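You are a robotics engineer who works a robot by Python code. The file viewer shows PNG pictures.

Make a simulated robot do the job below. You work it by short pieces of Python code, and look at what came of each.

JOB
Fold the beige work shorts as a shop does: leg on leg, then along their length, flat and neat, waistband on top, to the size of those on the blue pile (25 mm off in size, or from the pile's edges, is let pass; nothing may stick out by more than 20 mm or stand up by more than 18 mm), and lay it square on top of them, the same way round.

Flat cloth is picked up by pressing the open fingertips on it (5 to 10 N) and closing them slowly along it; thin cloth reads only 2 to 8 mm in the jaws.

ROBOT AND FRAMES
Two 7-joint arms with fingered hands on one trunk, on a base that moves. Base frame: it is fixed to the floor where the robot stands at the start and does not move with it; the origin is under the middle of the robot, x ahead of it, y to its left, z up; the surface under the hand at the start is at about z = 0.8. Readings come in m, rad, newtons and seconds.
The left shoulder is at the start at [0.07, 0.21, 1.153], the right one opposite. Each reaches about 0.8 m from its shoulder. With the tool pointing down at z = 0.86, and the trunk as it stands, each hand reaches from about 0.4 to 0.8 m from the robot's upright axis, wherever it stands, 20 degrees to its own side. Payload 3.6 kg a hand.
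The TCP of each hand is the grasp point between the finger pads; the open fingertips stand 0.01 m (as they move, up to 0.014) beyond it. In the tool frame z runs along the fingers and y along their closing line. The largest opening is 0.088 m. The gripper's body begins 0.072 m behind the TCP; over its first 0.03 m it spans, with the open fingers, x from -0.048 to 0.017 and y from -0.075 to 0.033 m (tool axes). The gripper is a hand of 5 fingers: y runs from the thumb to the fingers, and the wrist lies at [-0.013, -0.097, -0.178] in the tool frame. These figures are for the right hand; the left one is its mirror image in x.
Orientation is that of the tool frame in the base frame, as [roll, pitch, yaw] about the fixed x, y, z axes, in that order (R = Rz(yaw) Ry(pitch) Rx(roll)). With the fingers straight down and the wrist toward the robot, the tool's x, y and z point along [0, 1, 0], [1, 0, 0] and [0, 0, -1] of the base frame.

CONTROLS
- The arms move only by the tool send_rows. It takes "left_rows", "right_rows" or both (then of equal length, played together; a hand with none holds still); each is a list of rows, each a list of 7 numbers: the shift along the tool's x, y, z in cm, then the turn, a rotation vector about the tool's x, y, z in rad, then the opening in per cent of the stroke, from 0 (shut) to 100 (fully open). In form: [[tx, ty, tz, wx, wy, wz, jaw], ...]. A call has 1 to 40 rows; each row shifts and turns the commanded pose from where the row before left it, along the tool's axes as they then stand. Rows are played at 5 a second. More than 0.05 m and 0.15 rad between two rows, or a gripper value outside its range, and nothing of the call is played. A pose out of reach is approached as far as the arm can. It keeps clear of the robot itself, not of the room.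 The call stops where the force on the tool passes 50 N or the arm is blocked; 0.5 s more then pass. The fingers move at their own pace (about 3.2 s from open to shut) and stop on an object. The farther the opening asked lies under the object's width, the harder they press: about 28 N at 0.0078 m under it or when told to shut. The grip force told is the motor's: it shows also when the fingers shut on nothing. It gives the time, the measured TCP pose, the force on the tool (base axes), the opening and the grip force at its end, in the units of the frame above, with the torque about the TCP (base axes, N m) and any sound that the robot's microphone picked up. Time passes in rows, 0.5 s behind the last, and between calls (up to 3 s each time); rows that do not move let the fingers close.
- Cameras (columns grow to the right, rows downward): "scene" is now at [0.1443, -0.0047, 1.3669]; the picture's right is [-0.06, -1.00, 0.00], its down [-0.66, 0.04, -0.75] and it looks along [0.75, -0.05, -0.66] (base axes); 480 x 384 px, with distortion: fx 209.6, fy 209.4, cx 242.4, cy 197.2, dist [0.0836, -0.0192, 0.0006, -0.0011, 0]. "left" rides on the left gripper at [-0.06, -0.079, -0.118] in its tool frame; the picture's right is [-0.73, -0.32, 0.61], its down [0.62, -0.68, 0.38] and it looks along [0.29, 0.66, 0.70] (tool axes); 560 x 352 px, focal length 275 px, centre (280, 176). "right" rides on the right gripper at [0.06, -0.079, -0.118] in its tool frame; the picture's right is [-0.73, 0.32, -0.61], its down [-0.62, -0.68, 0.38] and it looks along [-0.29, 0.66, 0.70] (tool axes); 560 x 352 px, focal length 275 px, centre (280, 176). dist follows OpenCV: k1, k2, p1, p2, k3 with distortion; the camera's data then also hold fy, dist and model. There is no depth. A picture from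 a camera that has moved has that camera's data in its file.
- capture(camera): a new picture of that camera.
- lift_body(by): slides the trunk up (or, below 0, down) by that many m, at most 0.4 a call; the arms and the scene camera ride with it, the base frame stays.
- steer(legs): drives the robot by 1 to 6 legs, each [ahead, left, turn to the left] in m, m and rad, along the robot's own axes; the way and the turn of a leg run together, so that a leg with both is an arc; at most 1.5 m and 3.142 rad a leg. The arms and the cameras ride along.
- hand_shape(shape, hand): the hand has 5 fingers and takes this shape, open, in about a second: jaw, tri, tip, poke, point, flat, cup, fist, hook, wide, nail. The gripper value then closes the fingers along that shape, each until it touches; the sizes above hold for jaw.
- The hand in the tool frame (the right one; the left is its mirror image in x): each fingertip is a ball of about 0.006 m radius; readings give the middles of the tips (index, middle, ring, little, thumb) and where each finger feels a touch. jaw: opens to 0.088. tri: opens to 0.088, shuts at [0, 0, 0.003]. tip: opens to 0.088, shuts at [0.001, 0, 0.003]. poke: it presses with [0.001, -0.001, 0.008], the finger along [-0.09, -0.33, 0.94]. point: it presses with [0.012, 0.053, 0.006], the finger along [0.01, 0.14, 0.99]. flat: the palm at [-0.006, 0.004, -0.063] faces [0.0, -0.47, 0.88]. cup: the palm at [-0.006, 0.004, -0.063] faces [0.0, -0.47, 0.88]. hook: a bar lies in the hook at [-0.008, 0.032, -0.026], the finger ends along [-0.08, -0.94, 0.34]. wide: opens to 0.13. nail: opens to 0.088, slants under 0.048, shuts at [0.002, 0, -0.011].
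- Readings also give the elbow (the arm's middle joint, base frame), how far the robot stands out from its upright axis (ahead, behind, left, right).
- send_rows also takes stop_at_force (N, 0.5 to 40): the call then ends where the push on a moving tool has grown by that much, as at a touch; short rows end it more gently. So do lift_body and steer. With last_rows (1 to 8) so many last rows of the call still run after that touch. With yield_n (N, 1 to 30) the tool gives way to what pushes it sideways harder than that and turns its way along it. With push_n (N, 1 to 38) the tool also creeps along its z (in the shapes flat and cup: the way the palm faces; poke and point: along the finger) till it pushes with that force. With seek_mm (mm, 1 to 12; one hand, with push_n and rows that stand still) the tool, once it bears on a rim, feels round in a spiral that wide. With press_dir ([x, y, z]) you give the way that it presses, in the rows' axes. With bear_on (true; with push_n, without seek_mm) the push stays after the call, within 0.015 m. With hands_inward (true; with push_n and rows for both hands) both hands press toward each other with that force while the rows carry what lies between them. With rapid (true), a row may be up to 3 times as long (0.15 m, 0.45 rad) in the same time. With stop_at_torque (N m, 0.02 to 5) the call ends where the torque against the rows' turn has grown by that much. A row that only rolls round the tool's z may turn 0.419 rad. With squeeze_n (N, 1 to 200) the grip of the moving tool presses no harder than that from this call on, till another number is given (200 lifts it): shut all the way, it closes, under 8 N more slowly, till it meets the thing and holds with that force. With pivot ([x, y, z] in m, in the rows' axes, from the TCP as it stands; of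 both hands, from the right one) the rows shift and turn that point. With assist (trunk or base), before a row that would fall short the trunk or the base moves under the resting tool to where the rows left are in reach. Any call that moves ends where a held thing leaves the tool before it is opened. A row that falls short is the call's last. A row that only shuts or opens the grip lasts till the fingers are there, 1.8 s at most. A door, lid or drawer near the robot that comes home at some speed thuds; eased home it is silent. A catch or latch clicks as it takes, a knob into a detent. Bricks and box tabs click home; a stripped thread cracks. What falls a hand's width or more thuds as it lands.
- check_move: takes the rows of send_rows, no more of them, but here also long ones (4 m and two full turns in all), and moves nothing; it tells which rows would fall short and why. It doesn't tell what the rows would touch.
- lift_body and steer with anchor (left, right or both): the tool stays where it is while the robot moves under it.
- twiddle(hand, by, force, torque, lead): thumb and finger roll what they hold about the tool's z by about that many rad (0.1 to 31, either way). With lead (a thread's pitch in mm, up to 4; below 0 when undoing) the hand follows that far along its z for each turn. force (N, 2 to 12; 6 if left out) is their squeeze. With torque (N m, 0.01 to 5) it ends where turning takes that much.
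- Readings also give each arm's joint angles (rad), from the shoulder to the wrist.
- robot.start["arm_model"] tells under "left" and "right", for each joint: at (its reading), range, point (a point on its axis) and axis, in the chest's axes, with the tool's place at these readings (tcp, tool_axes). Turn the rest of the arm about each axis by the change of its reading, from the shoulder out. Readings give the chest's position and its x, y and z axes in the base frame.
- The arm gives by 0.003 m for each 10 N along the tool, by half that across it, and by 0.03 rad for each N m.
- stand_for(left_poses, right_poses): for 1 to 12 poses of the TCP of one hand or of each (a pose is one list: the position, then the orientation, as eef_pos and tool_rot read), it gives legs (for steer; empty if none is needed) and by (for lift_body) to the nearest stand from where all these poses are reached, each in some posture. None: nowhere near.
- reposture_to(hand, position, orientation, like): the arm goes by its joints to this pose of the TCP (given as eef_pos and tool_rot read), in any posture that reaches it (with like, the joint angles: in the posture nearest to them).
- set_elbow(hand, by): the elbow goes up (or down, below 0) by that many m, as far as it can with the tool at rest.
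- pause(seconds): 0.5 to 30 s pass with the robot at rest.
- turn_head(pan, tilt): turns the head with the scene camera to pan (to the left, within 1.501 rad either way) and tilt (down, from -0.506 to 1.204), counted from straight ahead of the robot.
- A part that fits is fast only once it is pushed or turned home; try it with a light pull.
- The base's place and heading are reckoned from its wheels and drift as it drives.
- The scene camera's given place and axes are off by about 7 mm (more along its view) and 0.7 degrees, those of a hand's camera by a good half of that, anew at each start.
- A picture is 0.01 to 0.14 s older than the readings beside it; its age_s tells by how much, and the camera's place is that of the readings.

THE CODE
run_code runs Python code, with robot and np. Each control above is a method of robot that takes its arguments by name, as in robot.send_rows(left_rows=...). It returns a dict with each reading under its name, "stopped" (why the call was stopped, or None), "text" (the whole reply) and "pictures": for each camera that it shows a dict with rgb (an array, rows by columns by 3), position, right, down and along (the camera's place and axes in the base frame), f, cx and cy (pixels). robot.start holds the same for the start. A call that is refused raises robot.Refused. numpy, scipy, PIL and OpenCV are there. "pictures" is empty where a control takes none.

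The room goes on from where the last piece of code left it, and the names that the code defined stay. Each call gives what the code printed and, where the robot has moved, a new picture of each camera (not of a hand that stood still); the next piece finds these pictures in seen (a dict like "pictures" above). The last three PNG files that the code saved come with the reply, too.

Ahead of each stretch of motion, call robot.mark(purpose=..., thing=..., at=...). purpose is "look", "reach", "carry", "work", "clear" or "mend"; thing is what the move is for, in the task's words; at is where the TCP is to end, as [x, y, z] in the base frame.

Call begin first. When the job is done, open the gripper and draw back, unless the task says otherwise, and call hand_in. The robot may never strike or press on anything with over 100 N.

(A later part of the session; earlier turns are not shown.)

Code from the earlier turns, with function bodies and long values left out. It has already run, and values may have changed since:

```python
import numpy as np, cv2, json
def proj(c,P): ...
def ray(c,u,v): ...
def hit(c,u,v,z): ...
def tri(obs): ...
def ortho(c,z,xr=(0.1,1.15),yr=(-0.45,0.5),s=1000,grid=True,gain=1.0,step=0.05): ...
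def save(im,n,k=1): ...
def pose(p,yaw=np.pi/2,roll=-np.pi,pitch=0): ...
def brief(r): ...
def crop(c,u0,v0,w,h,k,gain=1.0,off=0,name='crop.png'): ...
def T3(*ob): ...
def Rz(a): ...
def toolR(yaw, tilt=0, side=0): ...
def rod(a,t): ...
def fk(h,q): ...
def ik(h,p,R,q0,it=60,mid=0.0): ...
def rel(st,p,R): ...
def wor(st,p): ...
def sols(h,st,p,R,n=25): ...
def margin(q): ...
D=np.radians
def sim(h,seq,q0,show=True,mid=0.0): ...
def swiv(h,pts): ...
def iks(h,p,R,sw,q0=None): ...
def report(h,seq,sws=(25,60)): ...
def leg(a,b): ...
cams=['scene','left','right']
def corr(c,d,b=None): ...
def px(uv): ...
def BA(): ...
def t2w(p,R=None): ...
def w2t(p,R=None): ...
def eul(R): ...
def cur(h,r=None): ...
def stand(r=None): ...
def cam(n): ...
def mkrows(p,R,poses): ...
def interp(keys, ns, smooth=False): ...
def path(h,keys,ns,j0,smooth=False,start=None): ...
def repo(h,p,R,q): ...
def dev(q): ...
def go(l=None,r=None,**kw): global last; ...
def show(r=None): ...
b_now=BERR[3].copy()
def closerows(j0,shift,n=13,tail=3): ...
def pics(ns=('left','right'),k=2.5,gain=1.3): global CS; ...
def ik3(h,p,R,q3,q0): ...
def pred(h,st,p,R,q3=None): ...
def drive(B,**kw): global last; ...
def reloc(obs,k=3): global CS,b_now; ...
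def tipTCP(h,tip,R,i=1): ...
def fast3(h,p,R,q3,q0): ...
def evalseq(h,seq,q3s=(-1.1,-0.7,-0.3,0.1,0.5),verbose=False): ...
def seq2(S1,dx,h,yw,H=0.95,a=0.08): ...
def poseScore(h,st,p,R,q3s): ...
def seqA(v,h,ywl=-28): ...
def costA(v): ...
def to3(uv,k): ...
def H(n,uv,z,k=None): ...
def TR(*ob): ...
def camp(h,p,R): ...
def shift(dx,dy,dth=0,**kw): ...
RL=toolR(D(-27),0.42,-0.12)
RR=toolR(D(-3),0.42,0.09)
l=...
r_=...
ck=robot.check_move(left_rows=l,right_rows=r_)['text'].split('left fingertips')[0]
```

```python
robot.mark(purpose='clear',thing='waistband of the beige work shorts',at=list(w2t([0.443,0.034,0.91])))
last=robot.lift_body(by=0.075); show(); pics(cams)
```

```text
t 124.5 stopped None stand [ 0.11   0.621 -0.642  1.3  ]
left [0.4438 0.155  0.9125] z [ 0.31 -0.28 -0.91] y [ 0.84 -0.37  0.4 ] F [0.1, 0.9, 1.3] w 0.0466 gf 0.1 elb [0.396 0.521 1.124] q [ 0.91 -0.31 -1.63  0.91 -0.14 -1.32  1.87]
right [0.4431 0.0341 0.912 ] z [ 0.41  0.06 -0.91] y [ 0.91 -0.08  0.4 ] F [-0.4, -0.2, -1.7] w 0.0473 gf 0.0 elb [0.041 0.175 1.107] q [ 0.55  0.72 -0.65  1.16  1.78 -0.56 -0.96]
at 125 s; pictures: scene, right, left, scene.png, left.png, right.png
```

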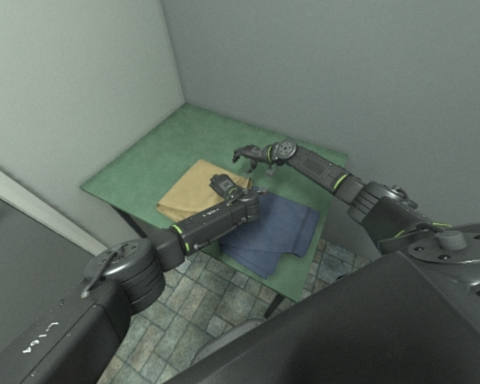

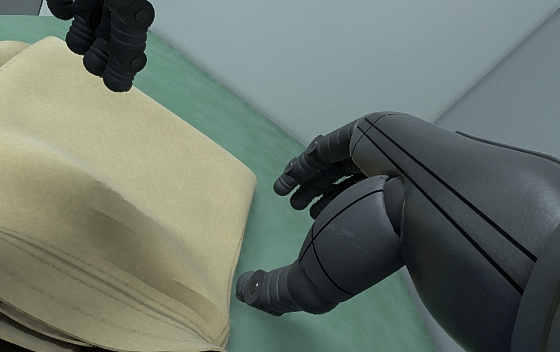

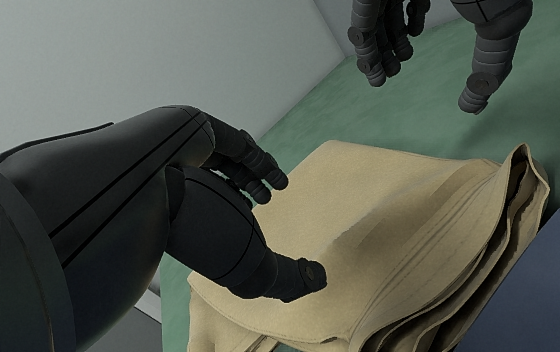

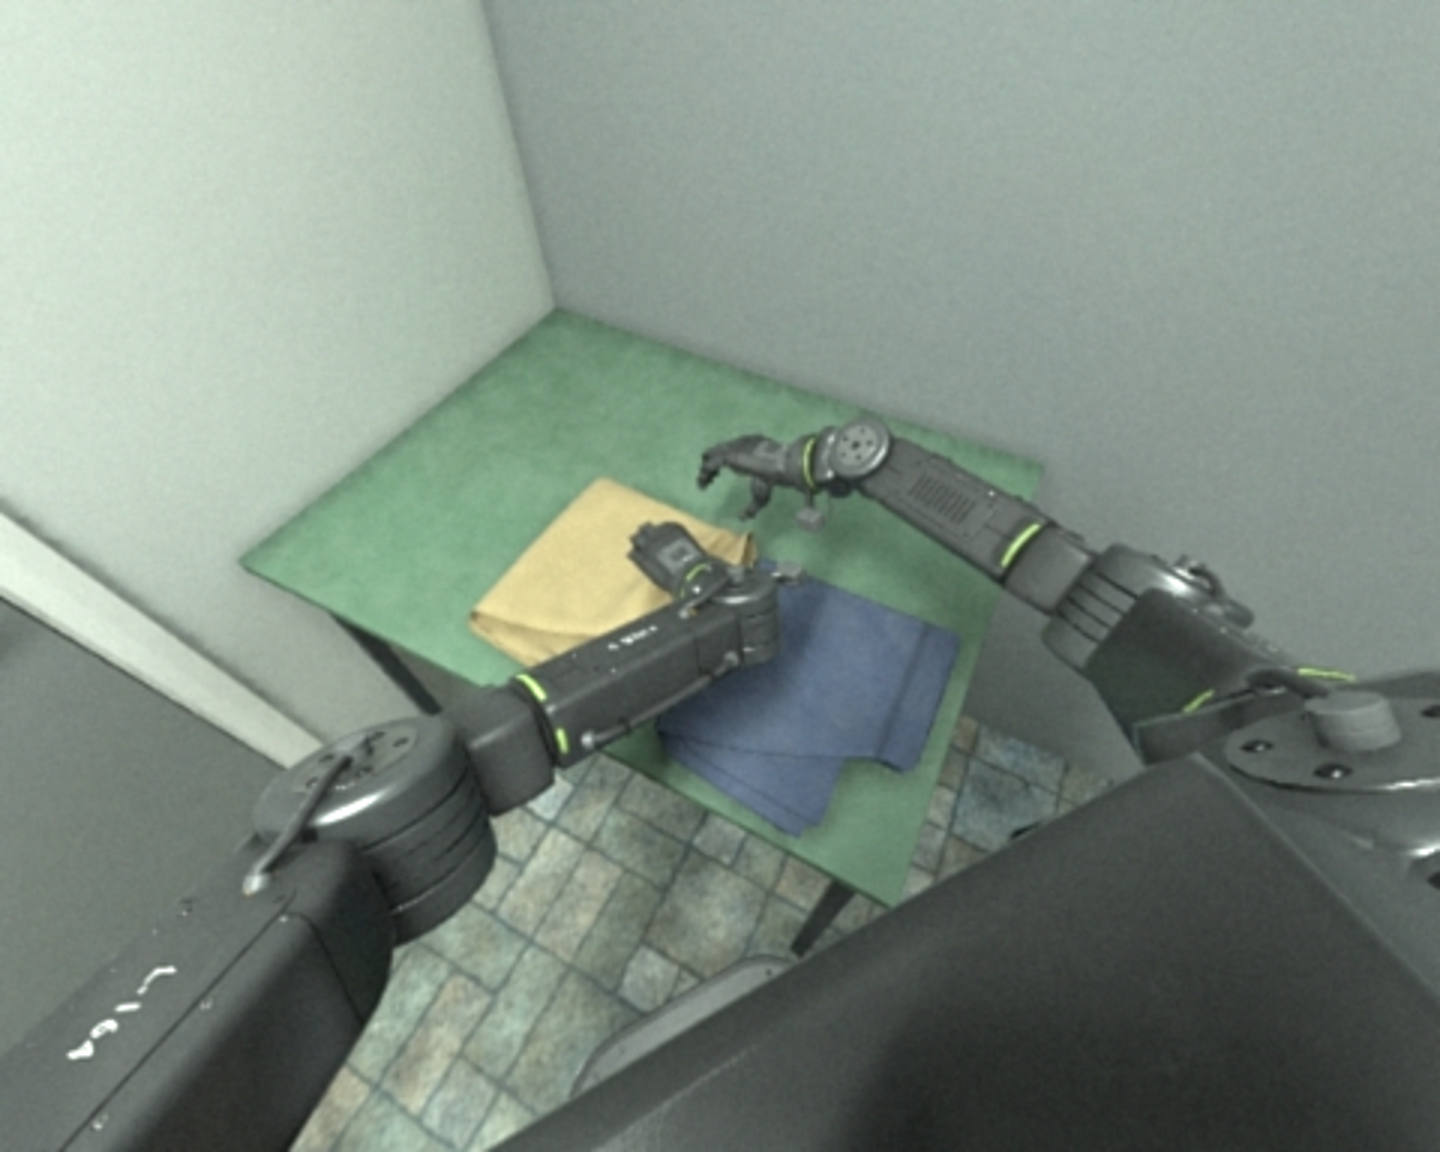

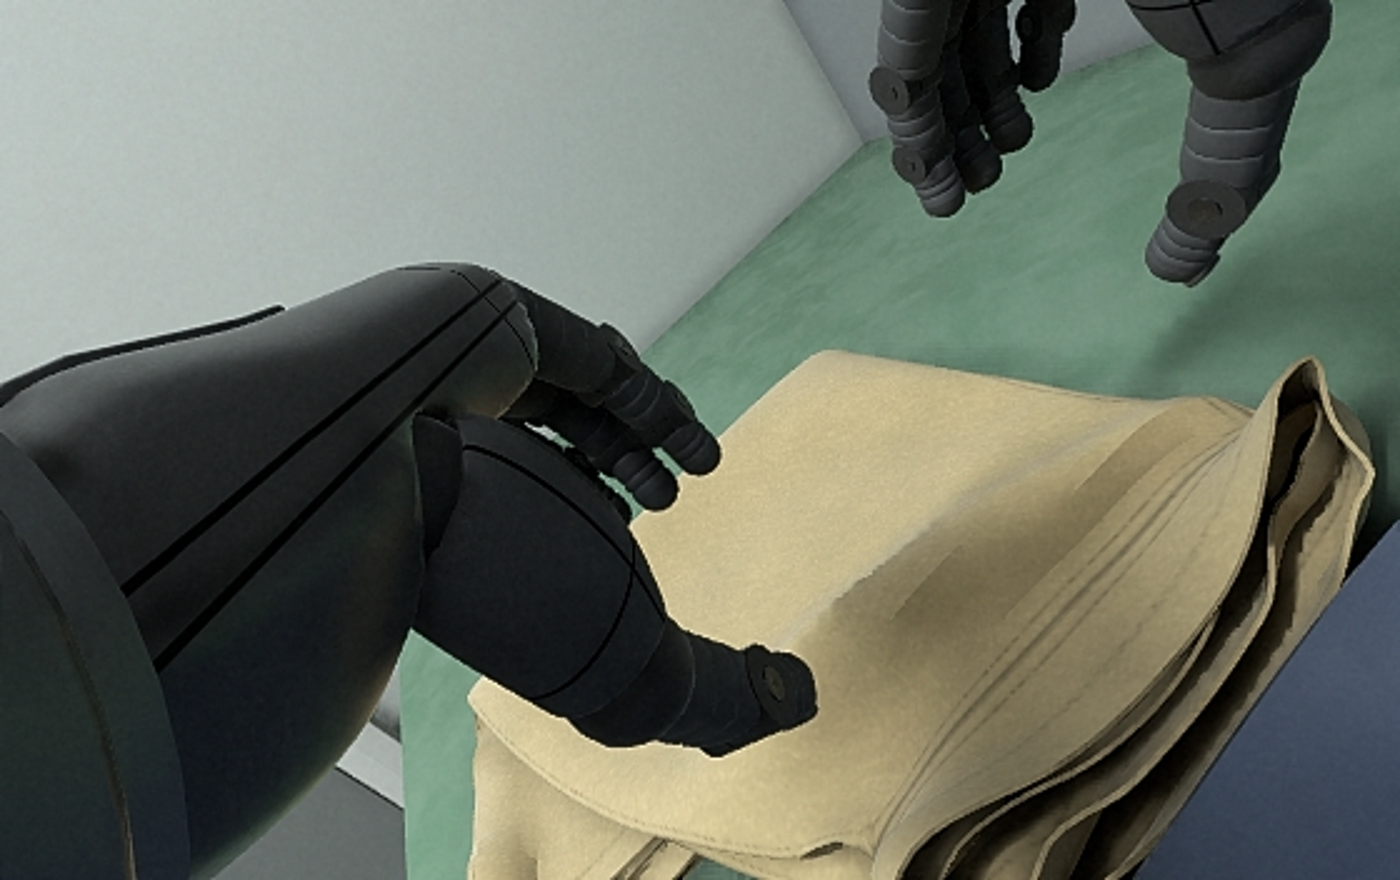

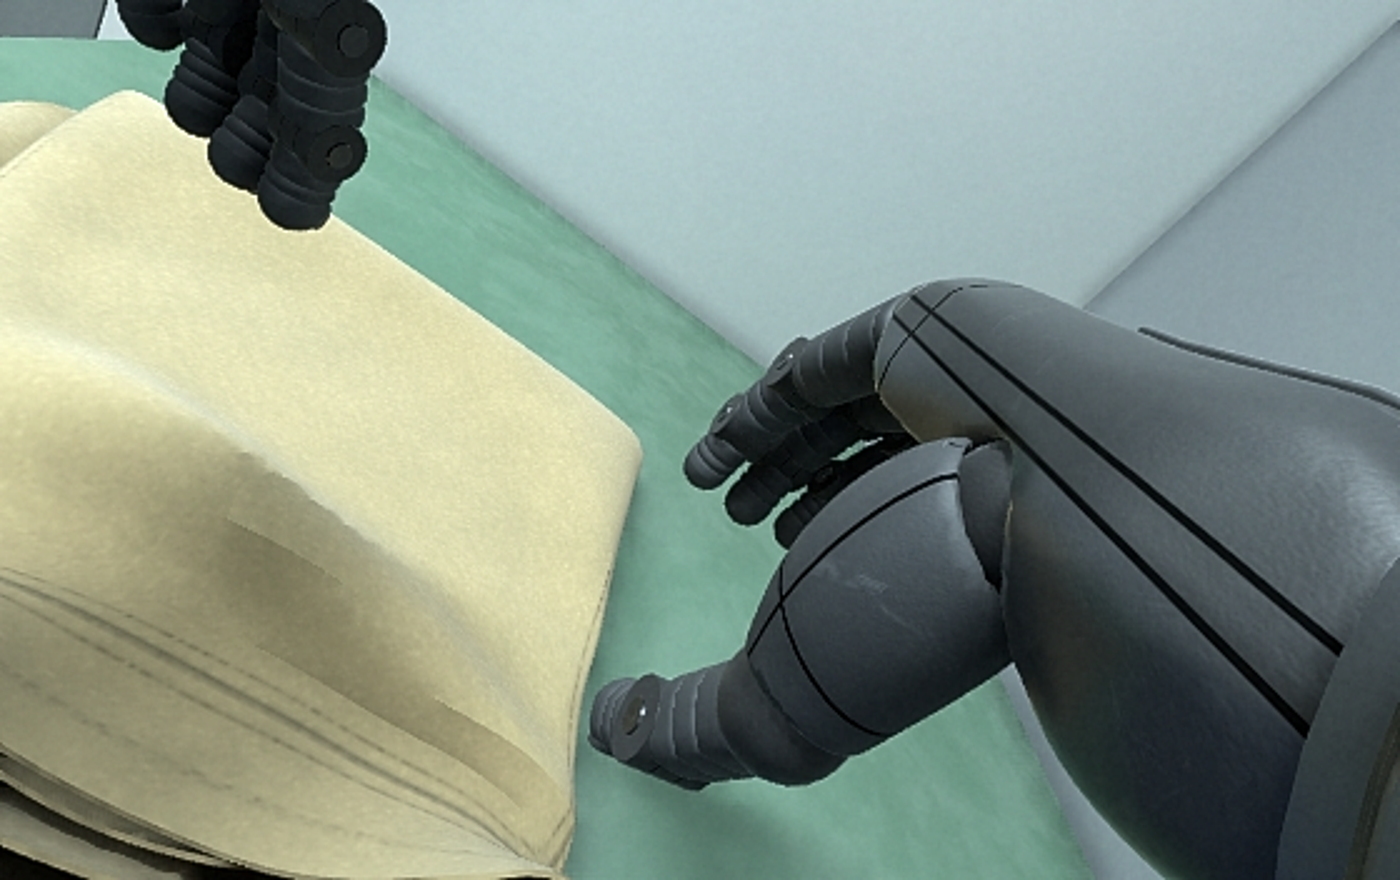

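```python
E=(-0.015,0.02,D(10),1.25)
def pp(h,st,p,R,q3=-0.7):
    q,e,pts=ik3(h,*rel(st,p,R),q3,np.array([0.6,0.3,q3,1.3,0,-0.8,0.5])); w=wor(st,pts)
    print(h[0],np.round(st,2),np.round(p,3),'e %.3f'%e,'q',np.round(q,2),'elb',np.round(w[3],2))
for zc in [1.25,1.30]:
  E=E[:3]+(zc,)
  for h,y in [('left',0.235),('right',0.04)]:
    pp(h,E,np.array([0.65,y,0.812]),toolR(0,-0.05))
    pp(h,E,np.array([0.63,y,0.812]),toolR(0,-0.05))
    pp(h,E,np.array([0.50,y,0.99]),toolR(0,0.45))
for h,y in [('left',0.27),('right',0.075)]:
    pp(h,(-0.40,0.055,D(10),1.39),np.array([0.10,y,1.09]),toolR(0,0.45))
    pp(h,(-0.40,0.055,D(10),1.39),np.array([0.22,y,0.97]),toolR(0,0.3))
    pp(h,(-0.25,0.055,D(10),1.29),np.array([0.22,y,0.97]),toolR(0,0.3))
    pp(h,(-0.25,0.055,D(10),1.29),np.array([0.35,y,0.845]),toolR(0,0))
```

```text
l [-0.02  0.02  0.17  1.25] [0.65  0.235 0.812] e 0.004 q [ 1.05 -0.08 -0.7   0.19  0.56 -0.61  0.07] elb [0.29 0.24 1.12]
l [-0.02  0.02  0.17  1.25] [0.63  0.235 0.812] e 0.000 q [ 0.88  0.06 -0.7   0.63  0.43 -0.8   0.23] elb [0.26 0.28 1.07]
l [-0.02  0.02  0.17  1.25] [0.5   0.235 0.99 ] e 0.000 q [ 0.44  0.62 -0.7   2.09  0.07 -1.1   0.79] elb [0.12 0.42 1.02]
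r [-0.02  0.02  0.17  1.25] [0.65  0.04  0.812] e 0.000 q [ 0.81  0.03 -0.7   0.76  0.11 -0.98  0.76] elb [ 0.32 -0.13  1.06]
r [-0.02  0.02  0.17  1.25] [0.63  0.04  0.812] e 0.000 q [ 0.73  0.07 -0.7   0.93  0.08 -1.06  0.79] elb [ 0.31 -0.14  1.04]
r [-0.02  0.02  0.17  1.25] [0.5  0.04 0.99] e 0.000 q [ 0.22  0.07 -0.62  2.09 -0.56 -1.41  0.69] elb [ 0.18 -0.17  0.96]
l [-0.02  0.02  0.17  1.3 ] [0.65  0.235 0.812] e 0.025 q [ 0.97 -0.08 -0.7   0.19  0.52 -0.51  0.09] elb [0.28 0.24 1.15]
l [-0.02  0.02  0.17  1.3 ] [0.63  0.235 0.812] e 0.009 q [ 0.96 -0.07 -0.7   0.19  0.53 -0.52  0.09] elb [0.28 0.24 1.15]
l [-0.02  0.02  0.17  1.3 ] [0.5   0.235 0.99 ] e 0.000 q [ 0.34  0.58 -0.7   1.99 -0.03 -0.97  0.8 ] elb [0.1  0.41 1.06]
r [-0.02  0.02  0.17  1.3 ] [0.65  0.04  0.812] e 0.000 q [ 0.92 -0.11 -0.7   0.27  0.09 -0.66  0.77] elb [ 0.33 -0.08  1.14]
r [-0.02  0.02  0.17  1.3 ] [0.63  0.04  0.812] e 0.000 q [ 0.75 -0.   -0.7   0.66  0.04 -0.85  0.81] elb [ 0.31 -0.12  1.09]
r [-0.02  0.02  0.17  1.3 ] [0.5  0.04 0.99] e 0.000 q [ 0.2   0.18 -0.7   1.99 -0.57 -1.32  0.88] elb [ 0.18 -0.2   1.01]
l [-0.4   0.06  0.17  1.39] [0.1  0.27 1.09] e 0.000 q [ 0.32  0.62 -0.7   2.07 -0.03 -1.01  0.82] elb [-0.3   0.45  1.15]
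l [-0.4   0.06  0.17  1.39] [0.22 0.27 0.97] e 0.000 q [ 0.56  0.26 -0.7   1.2   0.09 -0.66  0.57] elb [-0.2   0.36  1.15]
l [-0.25  0.06  0.17  1.29] [0.22 0.27 0.97] e 0.000 q [ 0.3   0.64 -0.7   2.11  0.09 -1.13  0.78] elb [-0.15  0.46  1.05]
l [-0.25  0.06  0.17  1.29] [0.35  0.27  0.845] e 0.000 q [ 0.66  0.21 -0.7   1.07  0.32 -0.9   0.38] elb [-0.03  0.35  1.06]
r [-0.4   0.06  0.17  1.39] [0.1   0.075 1.09 ] e 0.000 q [ 0.17  0.16 -0.7   2.06 -0.6  -1.36  0.85] elb [-0.22 -0.16  1.09]
r [-0.4   0.06  0.17  1.39] [0.22  0.075 0.97 ] e 0.000 q [ 0.47  0.14 -0.7   1.32 -0.36 -0.99  1.02] elb [-0.14 -0.14  1.13]
r [-0.25  0.06  0.17  1.29] [0.22  0.075 0.97 ] e 0.000 q [ 0.07  0.05 -0.62  2.09 -0.56 -1.41  0.7 ] elb [-0.1  -0.13  0.99]
r [-0.25  0.06  0.17  1.29] [0.35  0.075 0.845] e 0.000 q [ 0.55  0.13 -0.7   1.22 -0.04 -1.14  0.86] elb [ 0.03 -0.13  1.04]
at 125 s; pictures: none, as the robot has not moved
```

```python
E=(0.005,0.02,D(3),1.30); st=stand(); rows={}
for h,y in [('left',0.235),('right',0.04)]:
    pr,Rr=rel(E,[0.60,y,0.96],toolR(0,0.25)); rows[h]=path(h,[(wor(st,pr),Rz(st[2])@Rr,65)],[9],55,smooth=True)
ck=robot.check_move(left_rows=rows['left'],right_rows=rows['right'])['text'];print(ck)
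if ck.startswith('every'):
    robot.mark(purpose='reach',thing='folded edge of the beige work shorts (way round the table)',at=list(w2t([0.65,0.04,0.82])))
    go(rows['left'],rows['right']); show()
    robot.turn_head(pan=0.1,tilt=0.95)
    b=last['robot x, y, heading']; bw=t2w([b[0],b[1],0])
    W=[np.array([bw[0],bw[1],b[2]+b_now[2]]),np.array([-0.14,0.61,D(-27)]),np.array([-0.27,0.28,D(-5)]),np.array([-0.22,0.04,D(3)])]
    last=robot.steer(legs=[leg(a,c) for a,c in zip(W[:-1],W[1:])]); show(); pics(cams)
```

```text
every row is in reach
left fingertips at the last pose, as now bent (base frame): [[0.715, 0.369, 0.966], [0.725, 0.38, 0.966], [0.733, 0.39, 0.969], [0.741, 0.401, 0.979], [0.673, 0.411, 0.951]]
right fingertips at the last pose, as now bent (base frame): [[0.596, 0.228, 0.964], [0.586, 0.217, 0.964], [0.578, 0.207, 0.967], [0.568, 0.198, 0.977], [0.548, 0.263, 0.949]]
Traceback (most recent call last):
  File "code53", line 8, in <module>
    go(rows['left'],rows['right']); show()
    ~~^^^^^^^^^^^^^^^^^^^^^^^^^^^^
  File "code18", line 7, in go
    last=robot.send_rows(**a,**kw); return last
Refused: row 5 steps farther than a row can; nothing moved
at 125 s; pictures: scene
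```

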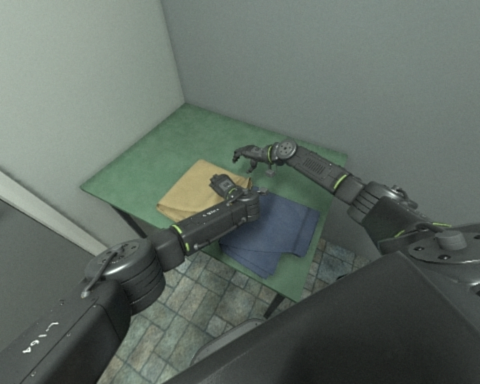

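```python
for h,y in [('left',0.235),('right',0.04)]:
    pr,Rr=rel(E,[0.60,y,0.96],toolR(0,0.25)); rows[h]=path(h,[(wor(st,pr),Rz(st[2])@Rr,65)],[11],55,smooth=True)
go(rows['left'],rows['right']); show()
robot.turn_head(pan=0.1,tilt=0.95)
b=last['robot x, y, heading']; bw=t2w([b[0],b[1],0])
W=[np.array([bw[0],bw[1],b[2]+b_now[2]]),np.array([-0.14,0.61,D(-27)]),np.array([-0.27,0.28,D(-5)]),np.array([-0.22,0.04,D(3)])]
if last['stands out'][3]<0.37:
    last=robot.steer(legs=[leg(a,c) for a,c in zip(W[:-1],W[1:])]); show(); pics(cams)
print(last['stands out'])
```

```text
t 128.1 stopped None stand [ 0.112  0.624 -0.642  1.3  ]
left [0.7048 0.4061 0.9615] z [ 0.19 -0.16 -0.97] y [ 0.74 -0.62  0.25] F [0.3, 0.5, 0.7] w 0.0572 gf 0.1 elb [0.582 0.783 1.203] q [ 1.15  0.8  -1.6   1.69  0.3  -0.87  1.36]
right [0.5813 0.2566 0.9595] z [ 0.19 -0.16 -0.97] y [ 0.74 -0.62  0.25] F [0.1, 0.2, 0.5] w 0.0562 gf 0.0 elb [0.179 0.307 1.049] q [ 0.55  0.07 -0.76  1.52 -0.23 -1.25  0.85]
  + left joints allow a turn about the tool's z of [0.698, -0.698]
  + right joints allow a turn about the tool's z of [0.349, -2.443]
t 134.9 stopped None stand [-0.207  0.052  0.044  1.3  ]
left [0.3886 0.2623 0.9612] z [ 0.25 -0.   -0.97] y [ 0.97 -0.01  0.25] F [-0.8, 0.4, 0.7] w 0.0572 gf 0.1 elb [0.053 0.474 1.203] q [ 1.15  0.8  -1.6   1.69  0.3  -0.87  1.36]
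right [0.389  0.0681 0.9594] z [ 0.25 -0.   -0.97] y [ 0.97 -0.01  0.25] F [-0.4, -0.1, -0.2] w 0.0562 gf 0.0 elb [ 0.047 -0.148  1.049] q [ 0.55  0.07 -0.76  1.52 -0.23 -1.25  0.85]
[0.66, 0.27, 0.48, 0.28]
at 135 s; pictures: scene, right, left, scene.png, left.png, right.png
```

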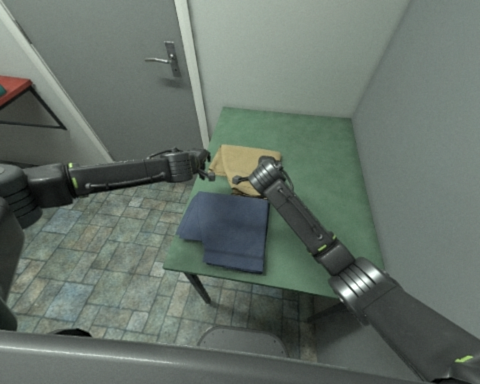

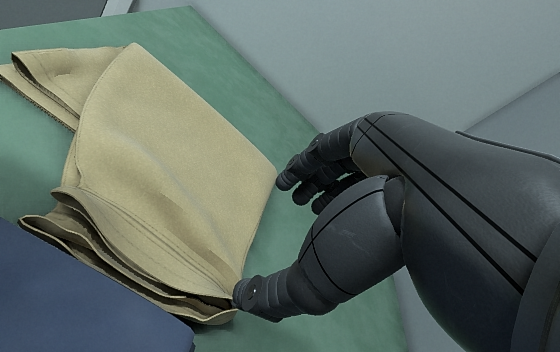

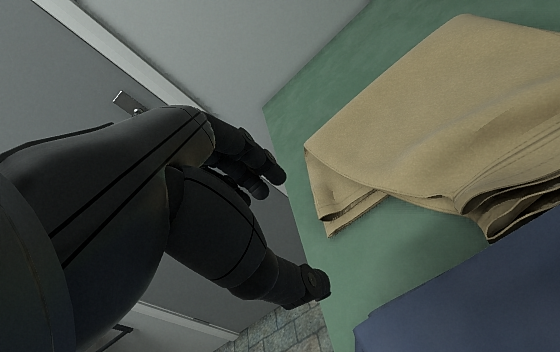

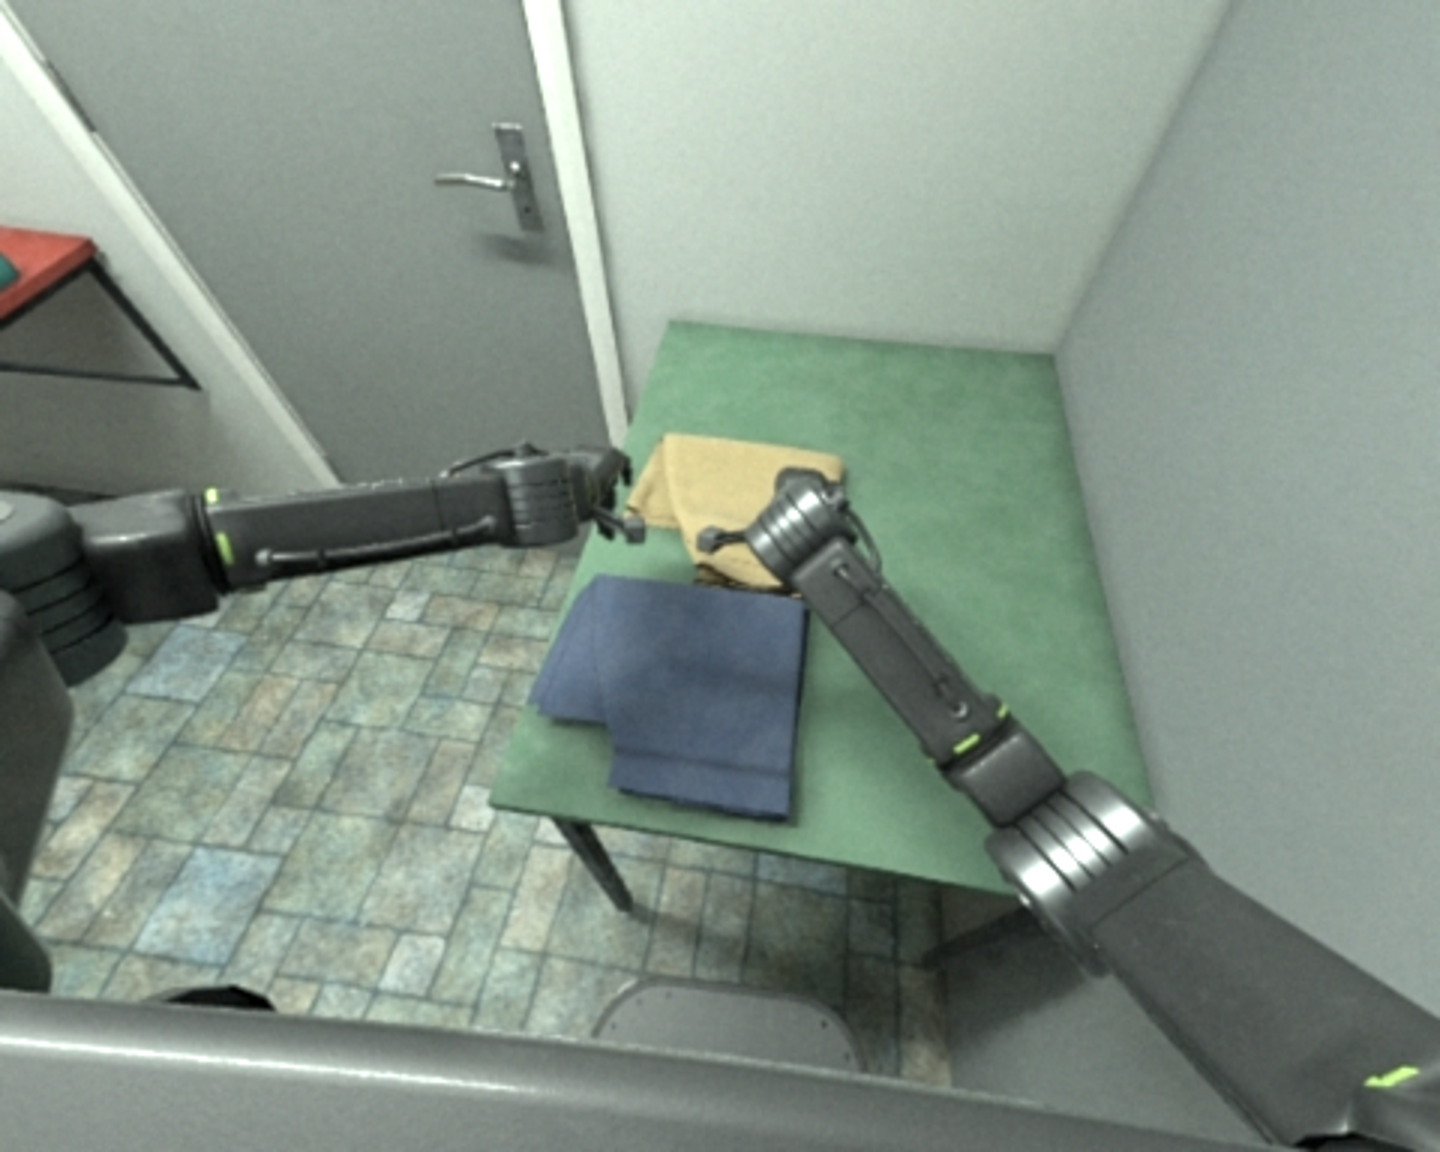

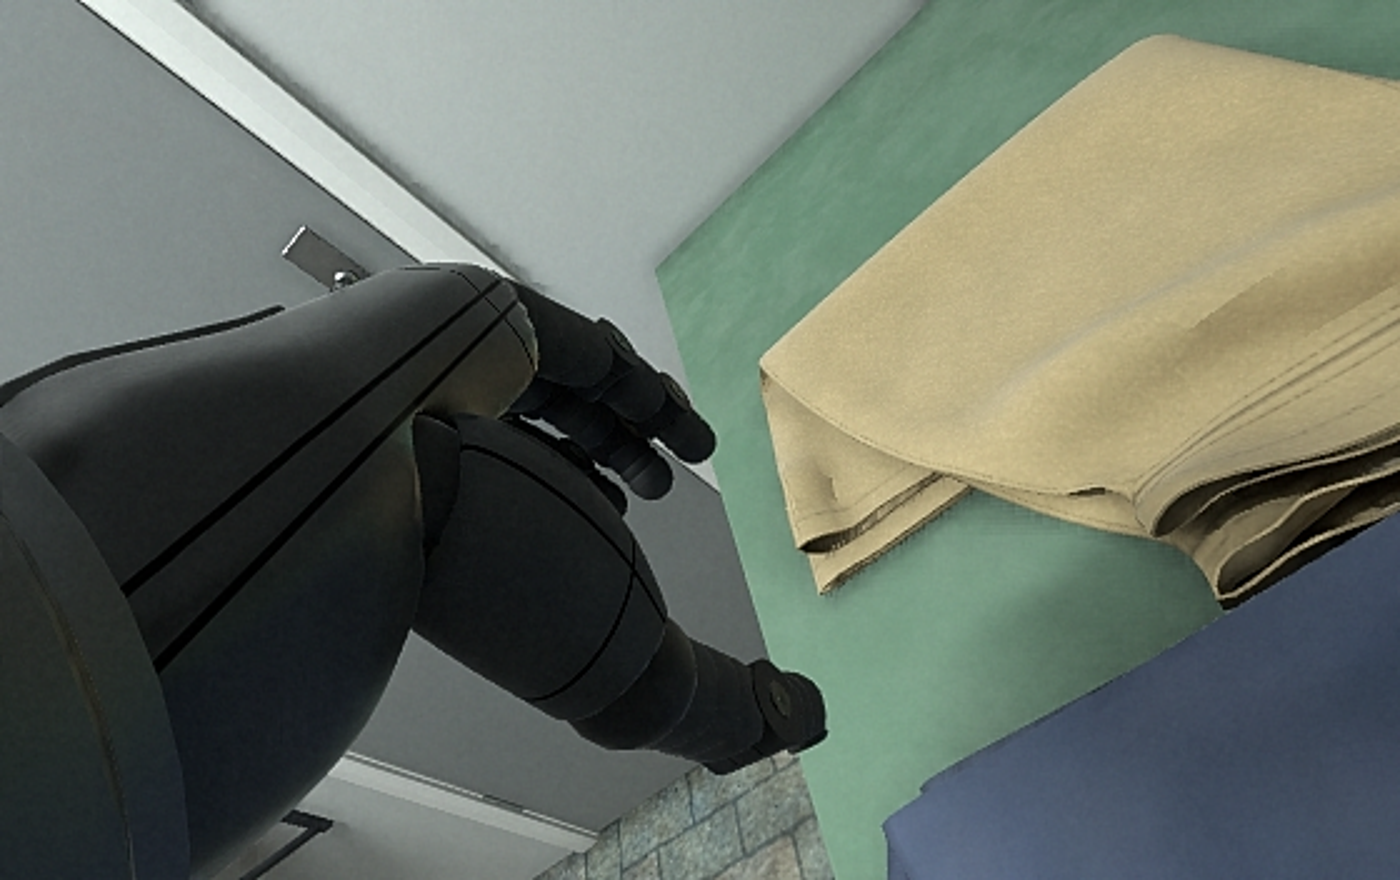

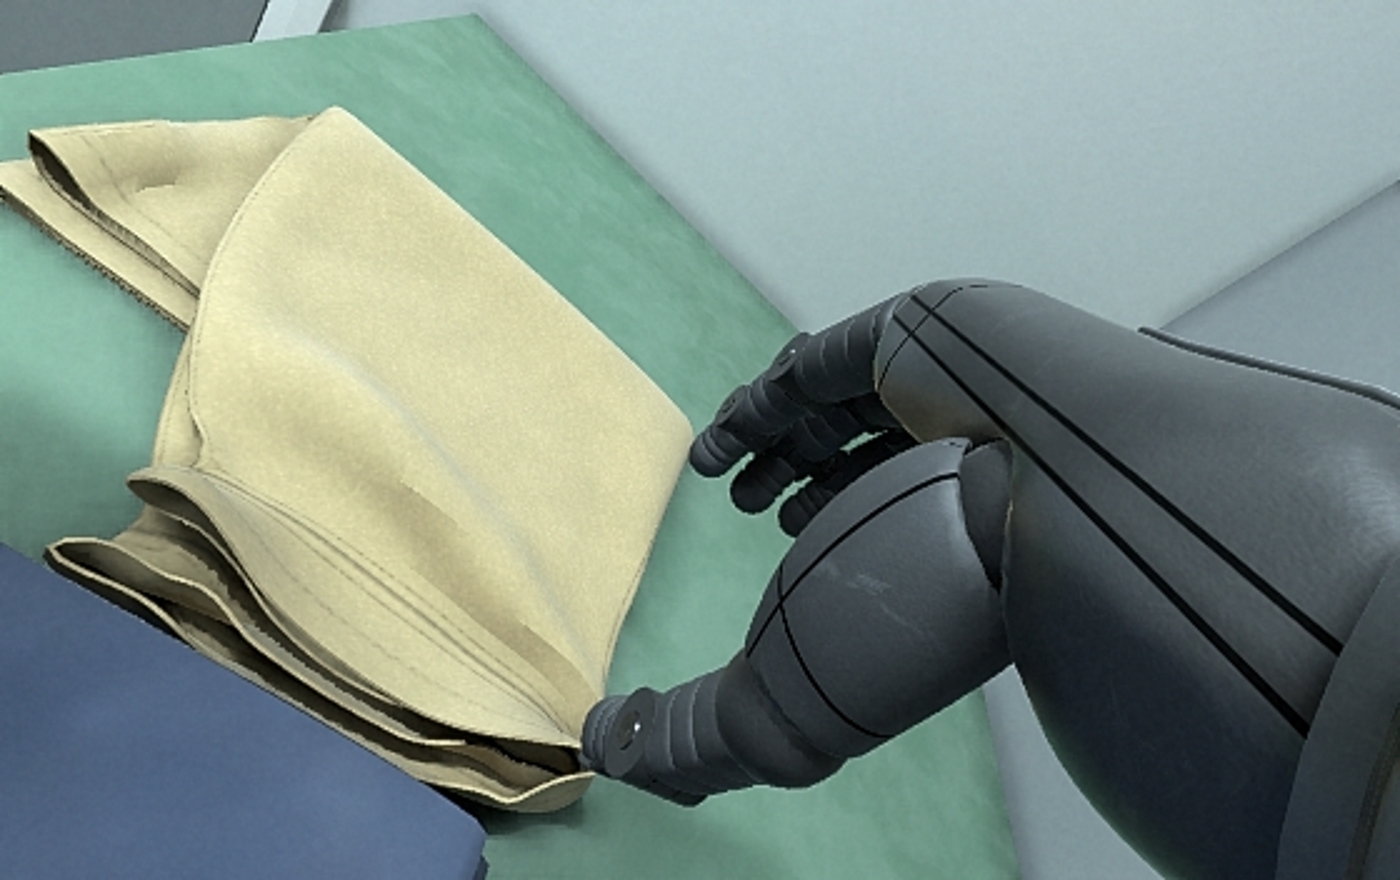

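```python
reloc([('tFR','scene',(1055,354)),('tFL','scene',(669,321)),('tNL','scene',(490,803)),('pNR','scene',(788,810)),('pFR','scene',(805,601)),('pFL','scene',(599,574)),('tFL','left',to3((655,269),2.5)),('tFL','right',to3((477,14),2.5))])
show()
for n,ob in dict(foldL=[('left',(762,360)),('right',(333,106)),('scene',(665,435))],hemTop=[('left',(798,549)),('right',(28,132))],hemBot=[('left',(820,596)),('right',(-2,180))],
  wTop=[('left',(1150,535)),('right',(126,481))],wLow=[('left',(1222,600)),('right',(45,552))],foldR=[('left',(1165,35)),('right',(688,425)),('scene',(838,458))],
  seamTop=[('left',(1135,490)),('right',(197,468))]).items(): print(n,*TR(*ob))
print('crease corner',H('right',(590,765),0.84),H('right',(590,765),0.82))
save(ortho(CS['scene'],0.827,xr=(0.05,0.75),yr=(-0.1,0.4),s=1500,gain=1.2),'o.png')
save(ortho(CS['right'],0.82,xr=(0.3,0.75),yr=(-0.1,0.4),s=2000),'o2.png')
```

```text
reloc [-0.002   0.0007  0.0079] res [-1.   0.  -0.  -0.1  0.4 -0.4  0.3  0.9 -0.2  0.1 -0.5  0.2 -0.2 -0.1  0.7 -0.2] b [0.0119 0.0065 0.0202]
t 134.9 stopped None stand [-0.209  0.051  0.052  1.3  ]
left [0.3845 0.266  0.9612] z [ 0.25  0.   -0.97] y [0.97 0.   0.25] F [-0.8, 0.4, 0.7] w 0.0572 gf 0.1 elb [0.048 0.475 1.203] q [ 1.15  0.8  -1.6   1.69  0.3  -0.87  1.36]
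right [0.3864 0.0718 0.9594] z [ 0.25 -0.   -0.97] y [0.97 0.   0.25] F [-0.4, -0.1, -0.2] w 0.0562 gf 0.0 elb [ 0.046 -0.147  1.049] q [ 0.55  0.07 -0.76  1.52 -0.23 -1.25  0.85]
foldL [0.6519 0.2764 0.8315] [array([-1.1,  0.6]), array([2.5, 0.4]), array([-0.1,  0.5])]
hemTop [0.5021 0.3007 0.8291] [array([0., 0.]), array([ 0., -0.])]
hemBot [0.5167 0.3196 0.78  ] [array([-0.9, -1.3]), array([-1.7,  1.3])]
wTop [0.4114 0.187  0.832 ] [array([0.4, 0.4]), array([ 0.4, -0.5])]
wLow [0.3852 0.1856 0.8282] [array([0.6, 0.5]), array([ 0.6, -0.6])]
foldR [0.6459 0.0099 0.8272] [array([-5. ,  0.2]), array([1.6, 1.6]), array([-0.2,  0.9])]
seamTop [0.4323 0.1792 0.8246] [array([0.5, 0.5]), array([ 0.5, -0.5])]
crease corner [0.4085 0.0161 0.84  ] [0.4204 0.0053 0.82  ]
at 135 s; pictures: o.png, o2.png
```

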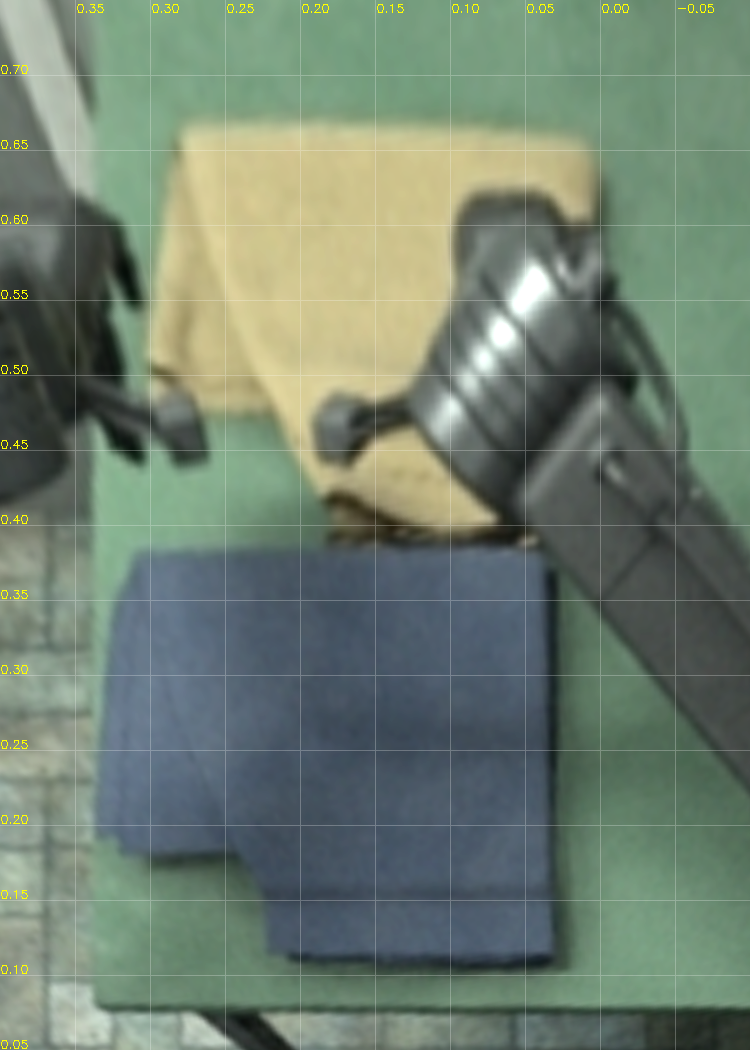

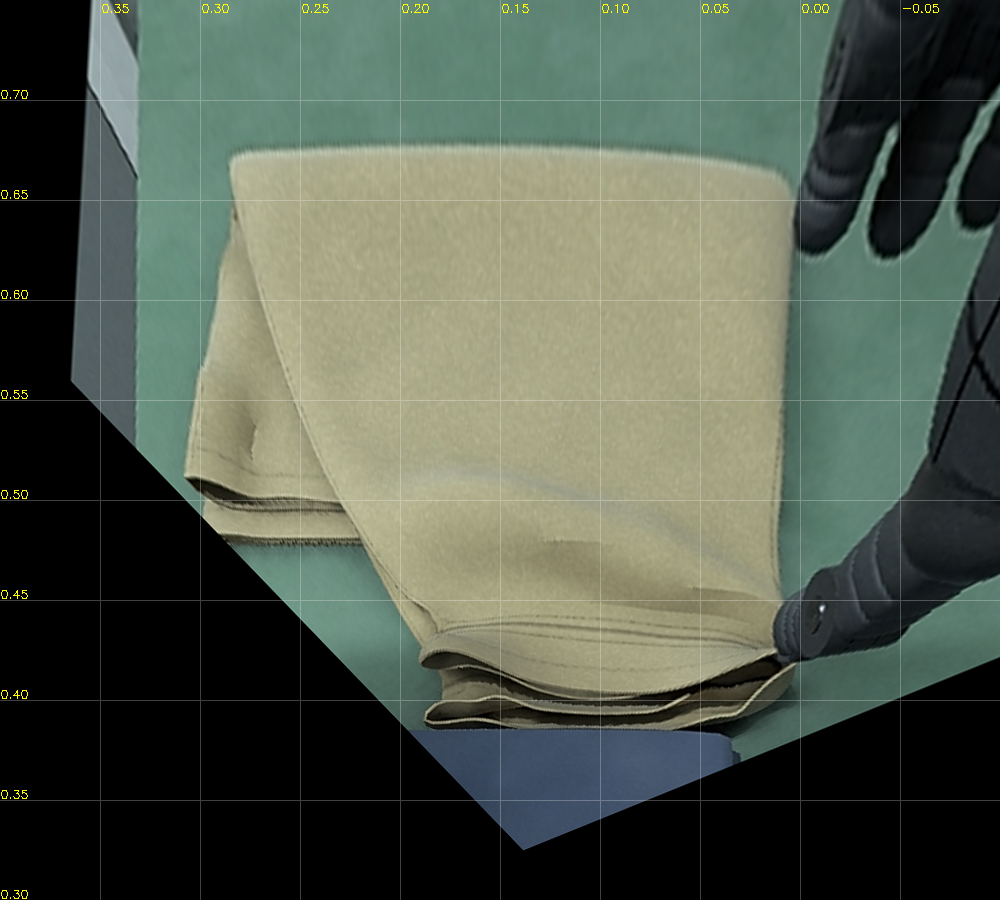

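```python
for E in [(-0.05,0.035,D(3),1.30),(-0.02,0.035,D(3),1.30),(0.0,0.035,D(3),1.33)]:
  for h,y,yw,sd in [('left',0.15,-8,-0.1),('right',0.042,12,0.1)]:
    pp(h,E,np.array([0.445,y,0.812]),toolR(D(yw),0,sd))
    pp(h,E,np.array([0.56,y,0.94]),toolR(D(yw),0.2,sd))
    pp(h,E,np.array([0.70,y,1.01]),toolR(D(yw),0.3,sd))
print(np.linalg.norm(camp('left',np.array([0.445,0.15,0.812]),toolR(D(-8),0,-0.1))-camp('right',np.array([0.445,0.042,0.812]),toolR(D(12),0,0.1))))
E=(0.0,0.035,D(3),1.17)
for h,y in [('left',0.235),('right',0.045)]: pp(h,E,np.array([0.675,y,0.812]),toolR(0,0))
```

```text
l [-0.05  0.04  0.05  1.3 ] [0.445 0.15  0.812] e 0.000 q [ 0.28  0.35 -0.7   1.54  0.21 -0.92  0.56] elb [0.1  0.34 1.02]
l [-0.05  0.04  0.05  1.3 ] [0.56 0.15 0.94] e 0.000 q [ 0.58  0.33 -0.7   1.49  0.29 -0.95  0.56] elb [0.18 0.34 1.07]
l [-0.05  0.04  0.05  1.3 ] [0.7  0.15 1.01] e 0.000 q [ 1.02  0.1  -0.7   0.76  0.48 -0.68  0.31] elb [0.28 0.27 1.16]
r [-0.05  0.04  0.05  1.3 ] [0.445 0.042 0.812] e 0.000 q [ 0.27  0.15 -0.7   1.47  0.01 -0.99  0.62] elb [ 0.13 -0.19  1.01]
r [-0.05  0.04  0.05  1.3 ] [0.56  0.042 0.94 ] e 0.000 q [ 0.57  0.17 -0.7   1.45  0.11 -1.02  0.63] elb [ 0.21 -0.2   1.06]
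r [-0.05  0.04  0.05  1.3 ] [0.7   0.042 1.01 ] e 0.000 q [ 1.02  0.   -0.7   0.74  0.31 -0.7   0.46] elb [ 0.3  -0.14  1.16]
l [-0.02  0.04  0.05  1.3 ] [0.445 0.15  0.812] e 0.000 q [ 0.2   0.39 -0.7   1.65  0.17 -0.94  0.6 ] elb [0.11 0.35 1.02]
l [-0.02  0.04  0.05  1.3 ] [0.56 0.15 0.94] e 0.000 q [ 0.5   0.38 -0.7   1.63  0.25 -1.    0.61] elb [0.19 0.35 1.06]
l [-0.02  0.04  0.05  1.3 ] [0.7  0.15 1.01] e 0.000 q [ 0.9   0.19 -0.7   1.04  0.41 -0.79  0.42] elb [0.29 0.3  1.13]
r [-0.02  0.04  0.05  1.3 ] [0.445 0.042 0.812] e 0.000 q [ 0.18  0.17 -0.7   1.58 -0.04 -1.02  0.64] elb [ 0.14 -0.2   1.  ]
r [-0.02  0.04  0.05  1.3 ] [0.56  0.042 0.94 ] e 0.000 q [ 0.49  0.19 -0.7   1.58  0.07 -1.08  0.65] elb [ 0.22 -0.2   1.04]
r [-0.02  0.04  0.05  1.3 ] [0.7   0.042 1.01 ] e 0.000 q [ 0.9   0.07 -0.7   1.01  0.24 -0.83  0.54] elb [ 0.31 -0.16  1.13]
l [0.   0.04 0.05 1.33] [0.445 0.15  0.812] e 0.000 q [ 0.13  0.38 -0.7   1.61  0.11 -0.86  0.61] elb [0.11 0.35 1.04]
l [0.   0.04 0.05 1.33] [0.56 0.15 0.94] e 0.000 q [ 0.42  0.39 -0.7   1.64  0.2  -0.94  0.63] elb [0.19 0.35 1.07]
l [0.   0.04 0.05 1.33] [0.7  0.15 1.01] e 0.000 q [ 0.81  0.21 -0.7   1.11  0.35 -0.77  0.46] elb [0.29 0.31 1.14]
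r [0.   0.04 0.05 1.33] [0.445 0.042 0.812] e 0.000 q [ 0.12  0.16 -0.7   1.53 -0.1  -0.93  0.66] elb [ 0.14 -0.2   1.03]
r [0.   0.04 0.05 1.33] [0.56  0.042 0.94 ] e 0.000 q [ 0.4   0.19 -0.7   1.59  0.   -1.02  0.67] elb [ 0.22 -0.2   1.06]
r [0.   0.04 0.05 1.33] [0.7   0.042 1.01 ] e 0.000 q [ 0.81  0.09 -0.7   1.09  0.18 -0.82  0.58] elb [ 0.32 -0.17  1.13]
0.04115977031713484
l [0.   0.04 0.05 1.17] [0.675 0.235 0.812] e 0.000 q [ 0.87  0.27 -0.7   1.    0.45 -1.03  0.39] elb [0.3  0.33 0.99]
r [0.   0.04 0.05 1.17] [0.675 0.045 0.812] e 0.000 q [ 0.9  -0.06 -0.7   0.84  0.11 -1.1   0.68] elb [ 0.33 -0.12  1.  ]
at 135 s; pictures: none, as the robot has not moved
```

```python
RL=toolR(D(-10),0,-0.1);RR=toolR(D(12),0,0.1)
GL=np.array([0.45,0.157,0.83]);GR=np.array([0.45,0.04,0.83])
print(np.linalg.norm(camp('left',GL,RL)-camp('right',GR,RR)))
l=path('left',[(GL+[0,0.002,0.06],RL,46)],[6],65,smooth=True);r_=path('right',[(GR+[0,-0.002,0.06],RR,46)],[6],65,smooth=True)
ck=robot.check_move(left_rows=l,right_rows=r_)['text'].split('left fingertips')[0];print(ck)
if ck.startswith('every'):
    robot.mark(purpose='mend',thing='waistband of the beige work shorts (fold is 2.5 cm too long)',at=list(w2t(GR)))
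    go(l,r_); show()
    drive((-0.005,0.033,D(3)),anchor='both'); show(); pics(cams)
```

```text
0.053090317785281574
every row is in reach

t 137.5 stopped None stand [-0.209  0.052  0.052  1.3  ]
left [0.4498 0.159  0.8903] z [-0.01 -0.1  -1.  ] y [ 0.98 -0.17  0.  ] F [-0.2, 0.4, 0.5] w 0.0407 gf 0.0 elb [0.121 0.337 1.186] q [ 1.2   0.28 -1.7   0.9   1.05 -0.56  0.73]
right [0.4504 0.0389 0.8899] z [-0.02  0.1  -0.99] y [ 0.98  0.21 -0.  ] F [0.0, -0.5, -0.9] w 0.0409 gf 0.0 elb [ 0.099 -0.145  1.098] q [ 0.78  0.07 -0.66  0.92  0.35 -0.92  0.39]
  + left joints allow a turn about the tool's z of [0.0, -1.047]
  + right joints allow a turn about the tool's z of [0.873, -0.698]
[0.20939231752019744, -0.028231924683619944, 0.00020968475402938225]
t 142.4 stopped None stand [-0.001  0.037  0.045  1.3  ]
left [0.449  0.1572 0.8908] z [-0.02 -0.1  -1.  ] y [ 0.98 -0.18 -0.  ] F [0.0, 0.7, 0.4] w 0.0407 gf 0.0 elb [0.247 0.454 1.171] q [ 1.01  0.78 -1.7   1.96  0.34 -0.95  1.4 ]
right [0.4485 0.0356 0.8905] z [-0.02  0.1  -1.  ] y [ 0.98  0.2  -0.  ] F [0.6, -0.6, -0.6] w 0.0409 gf 0.0 elb [ 0.169 -0.23   1.012] q [ 0.23  0.27 -0.76  1.89  0.03 -1.29  0.72]
at 142 s; pictures: scene, right, left, scene.png, left.png, right.png
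```

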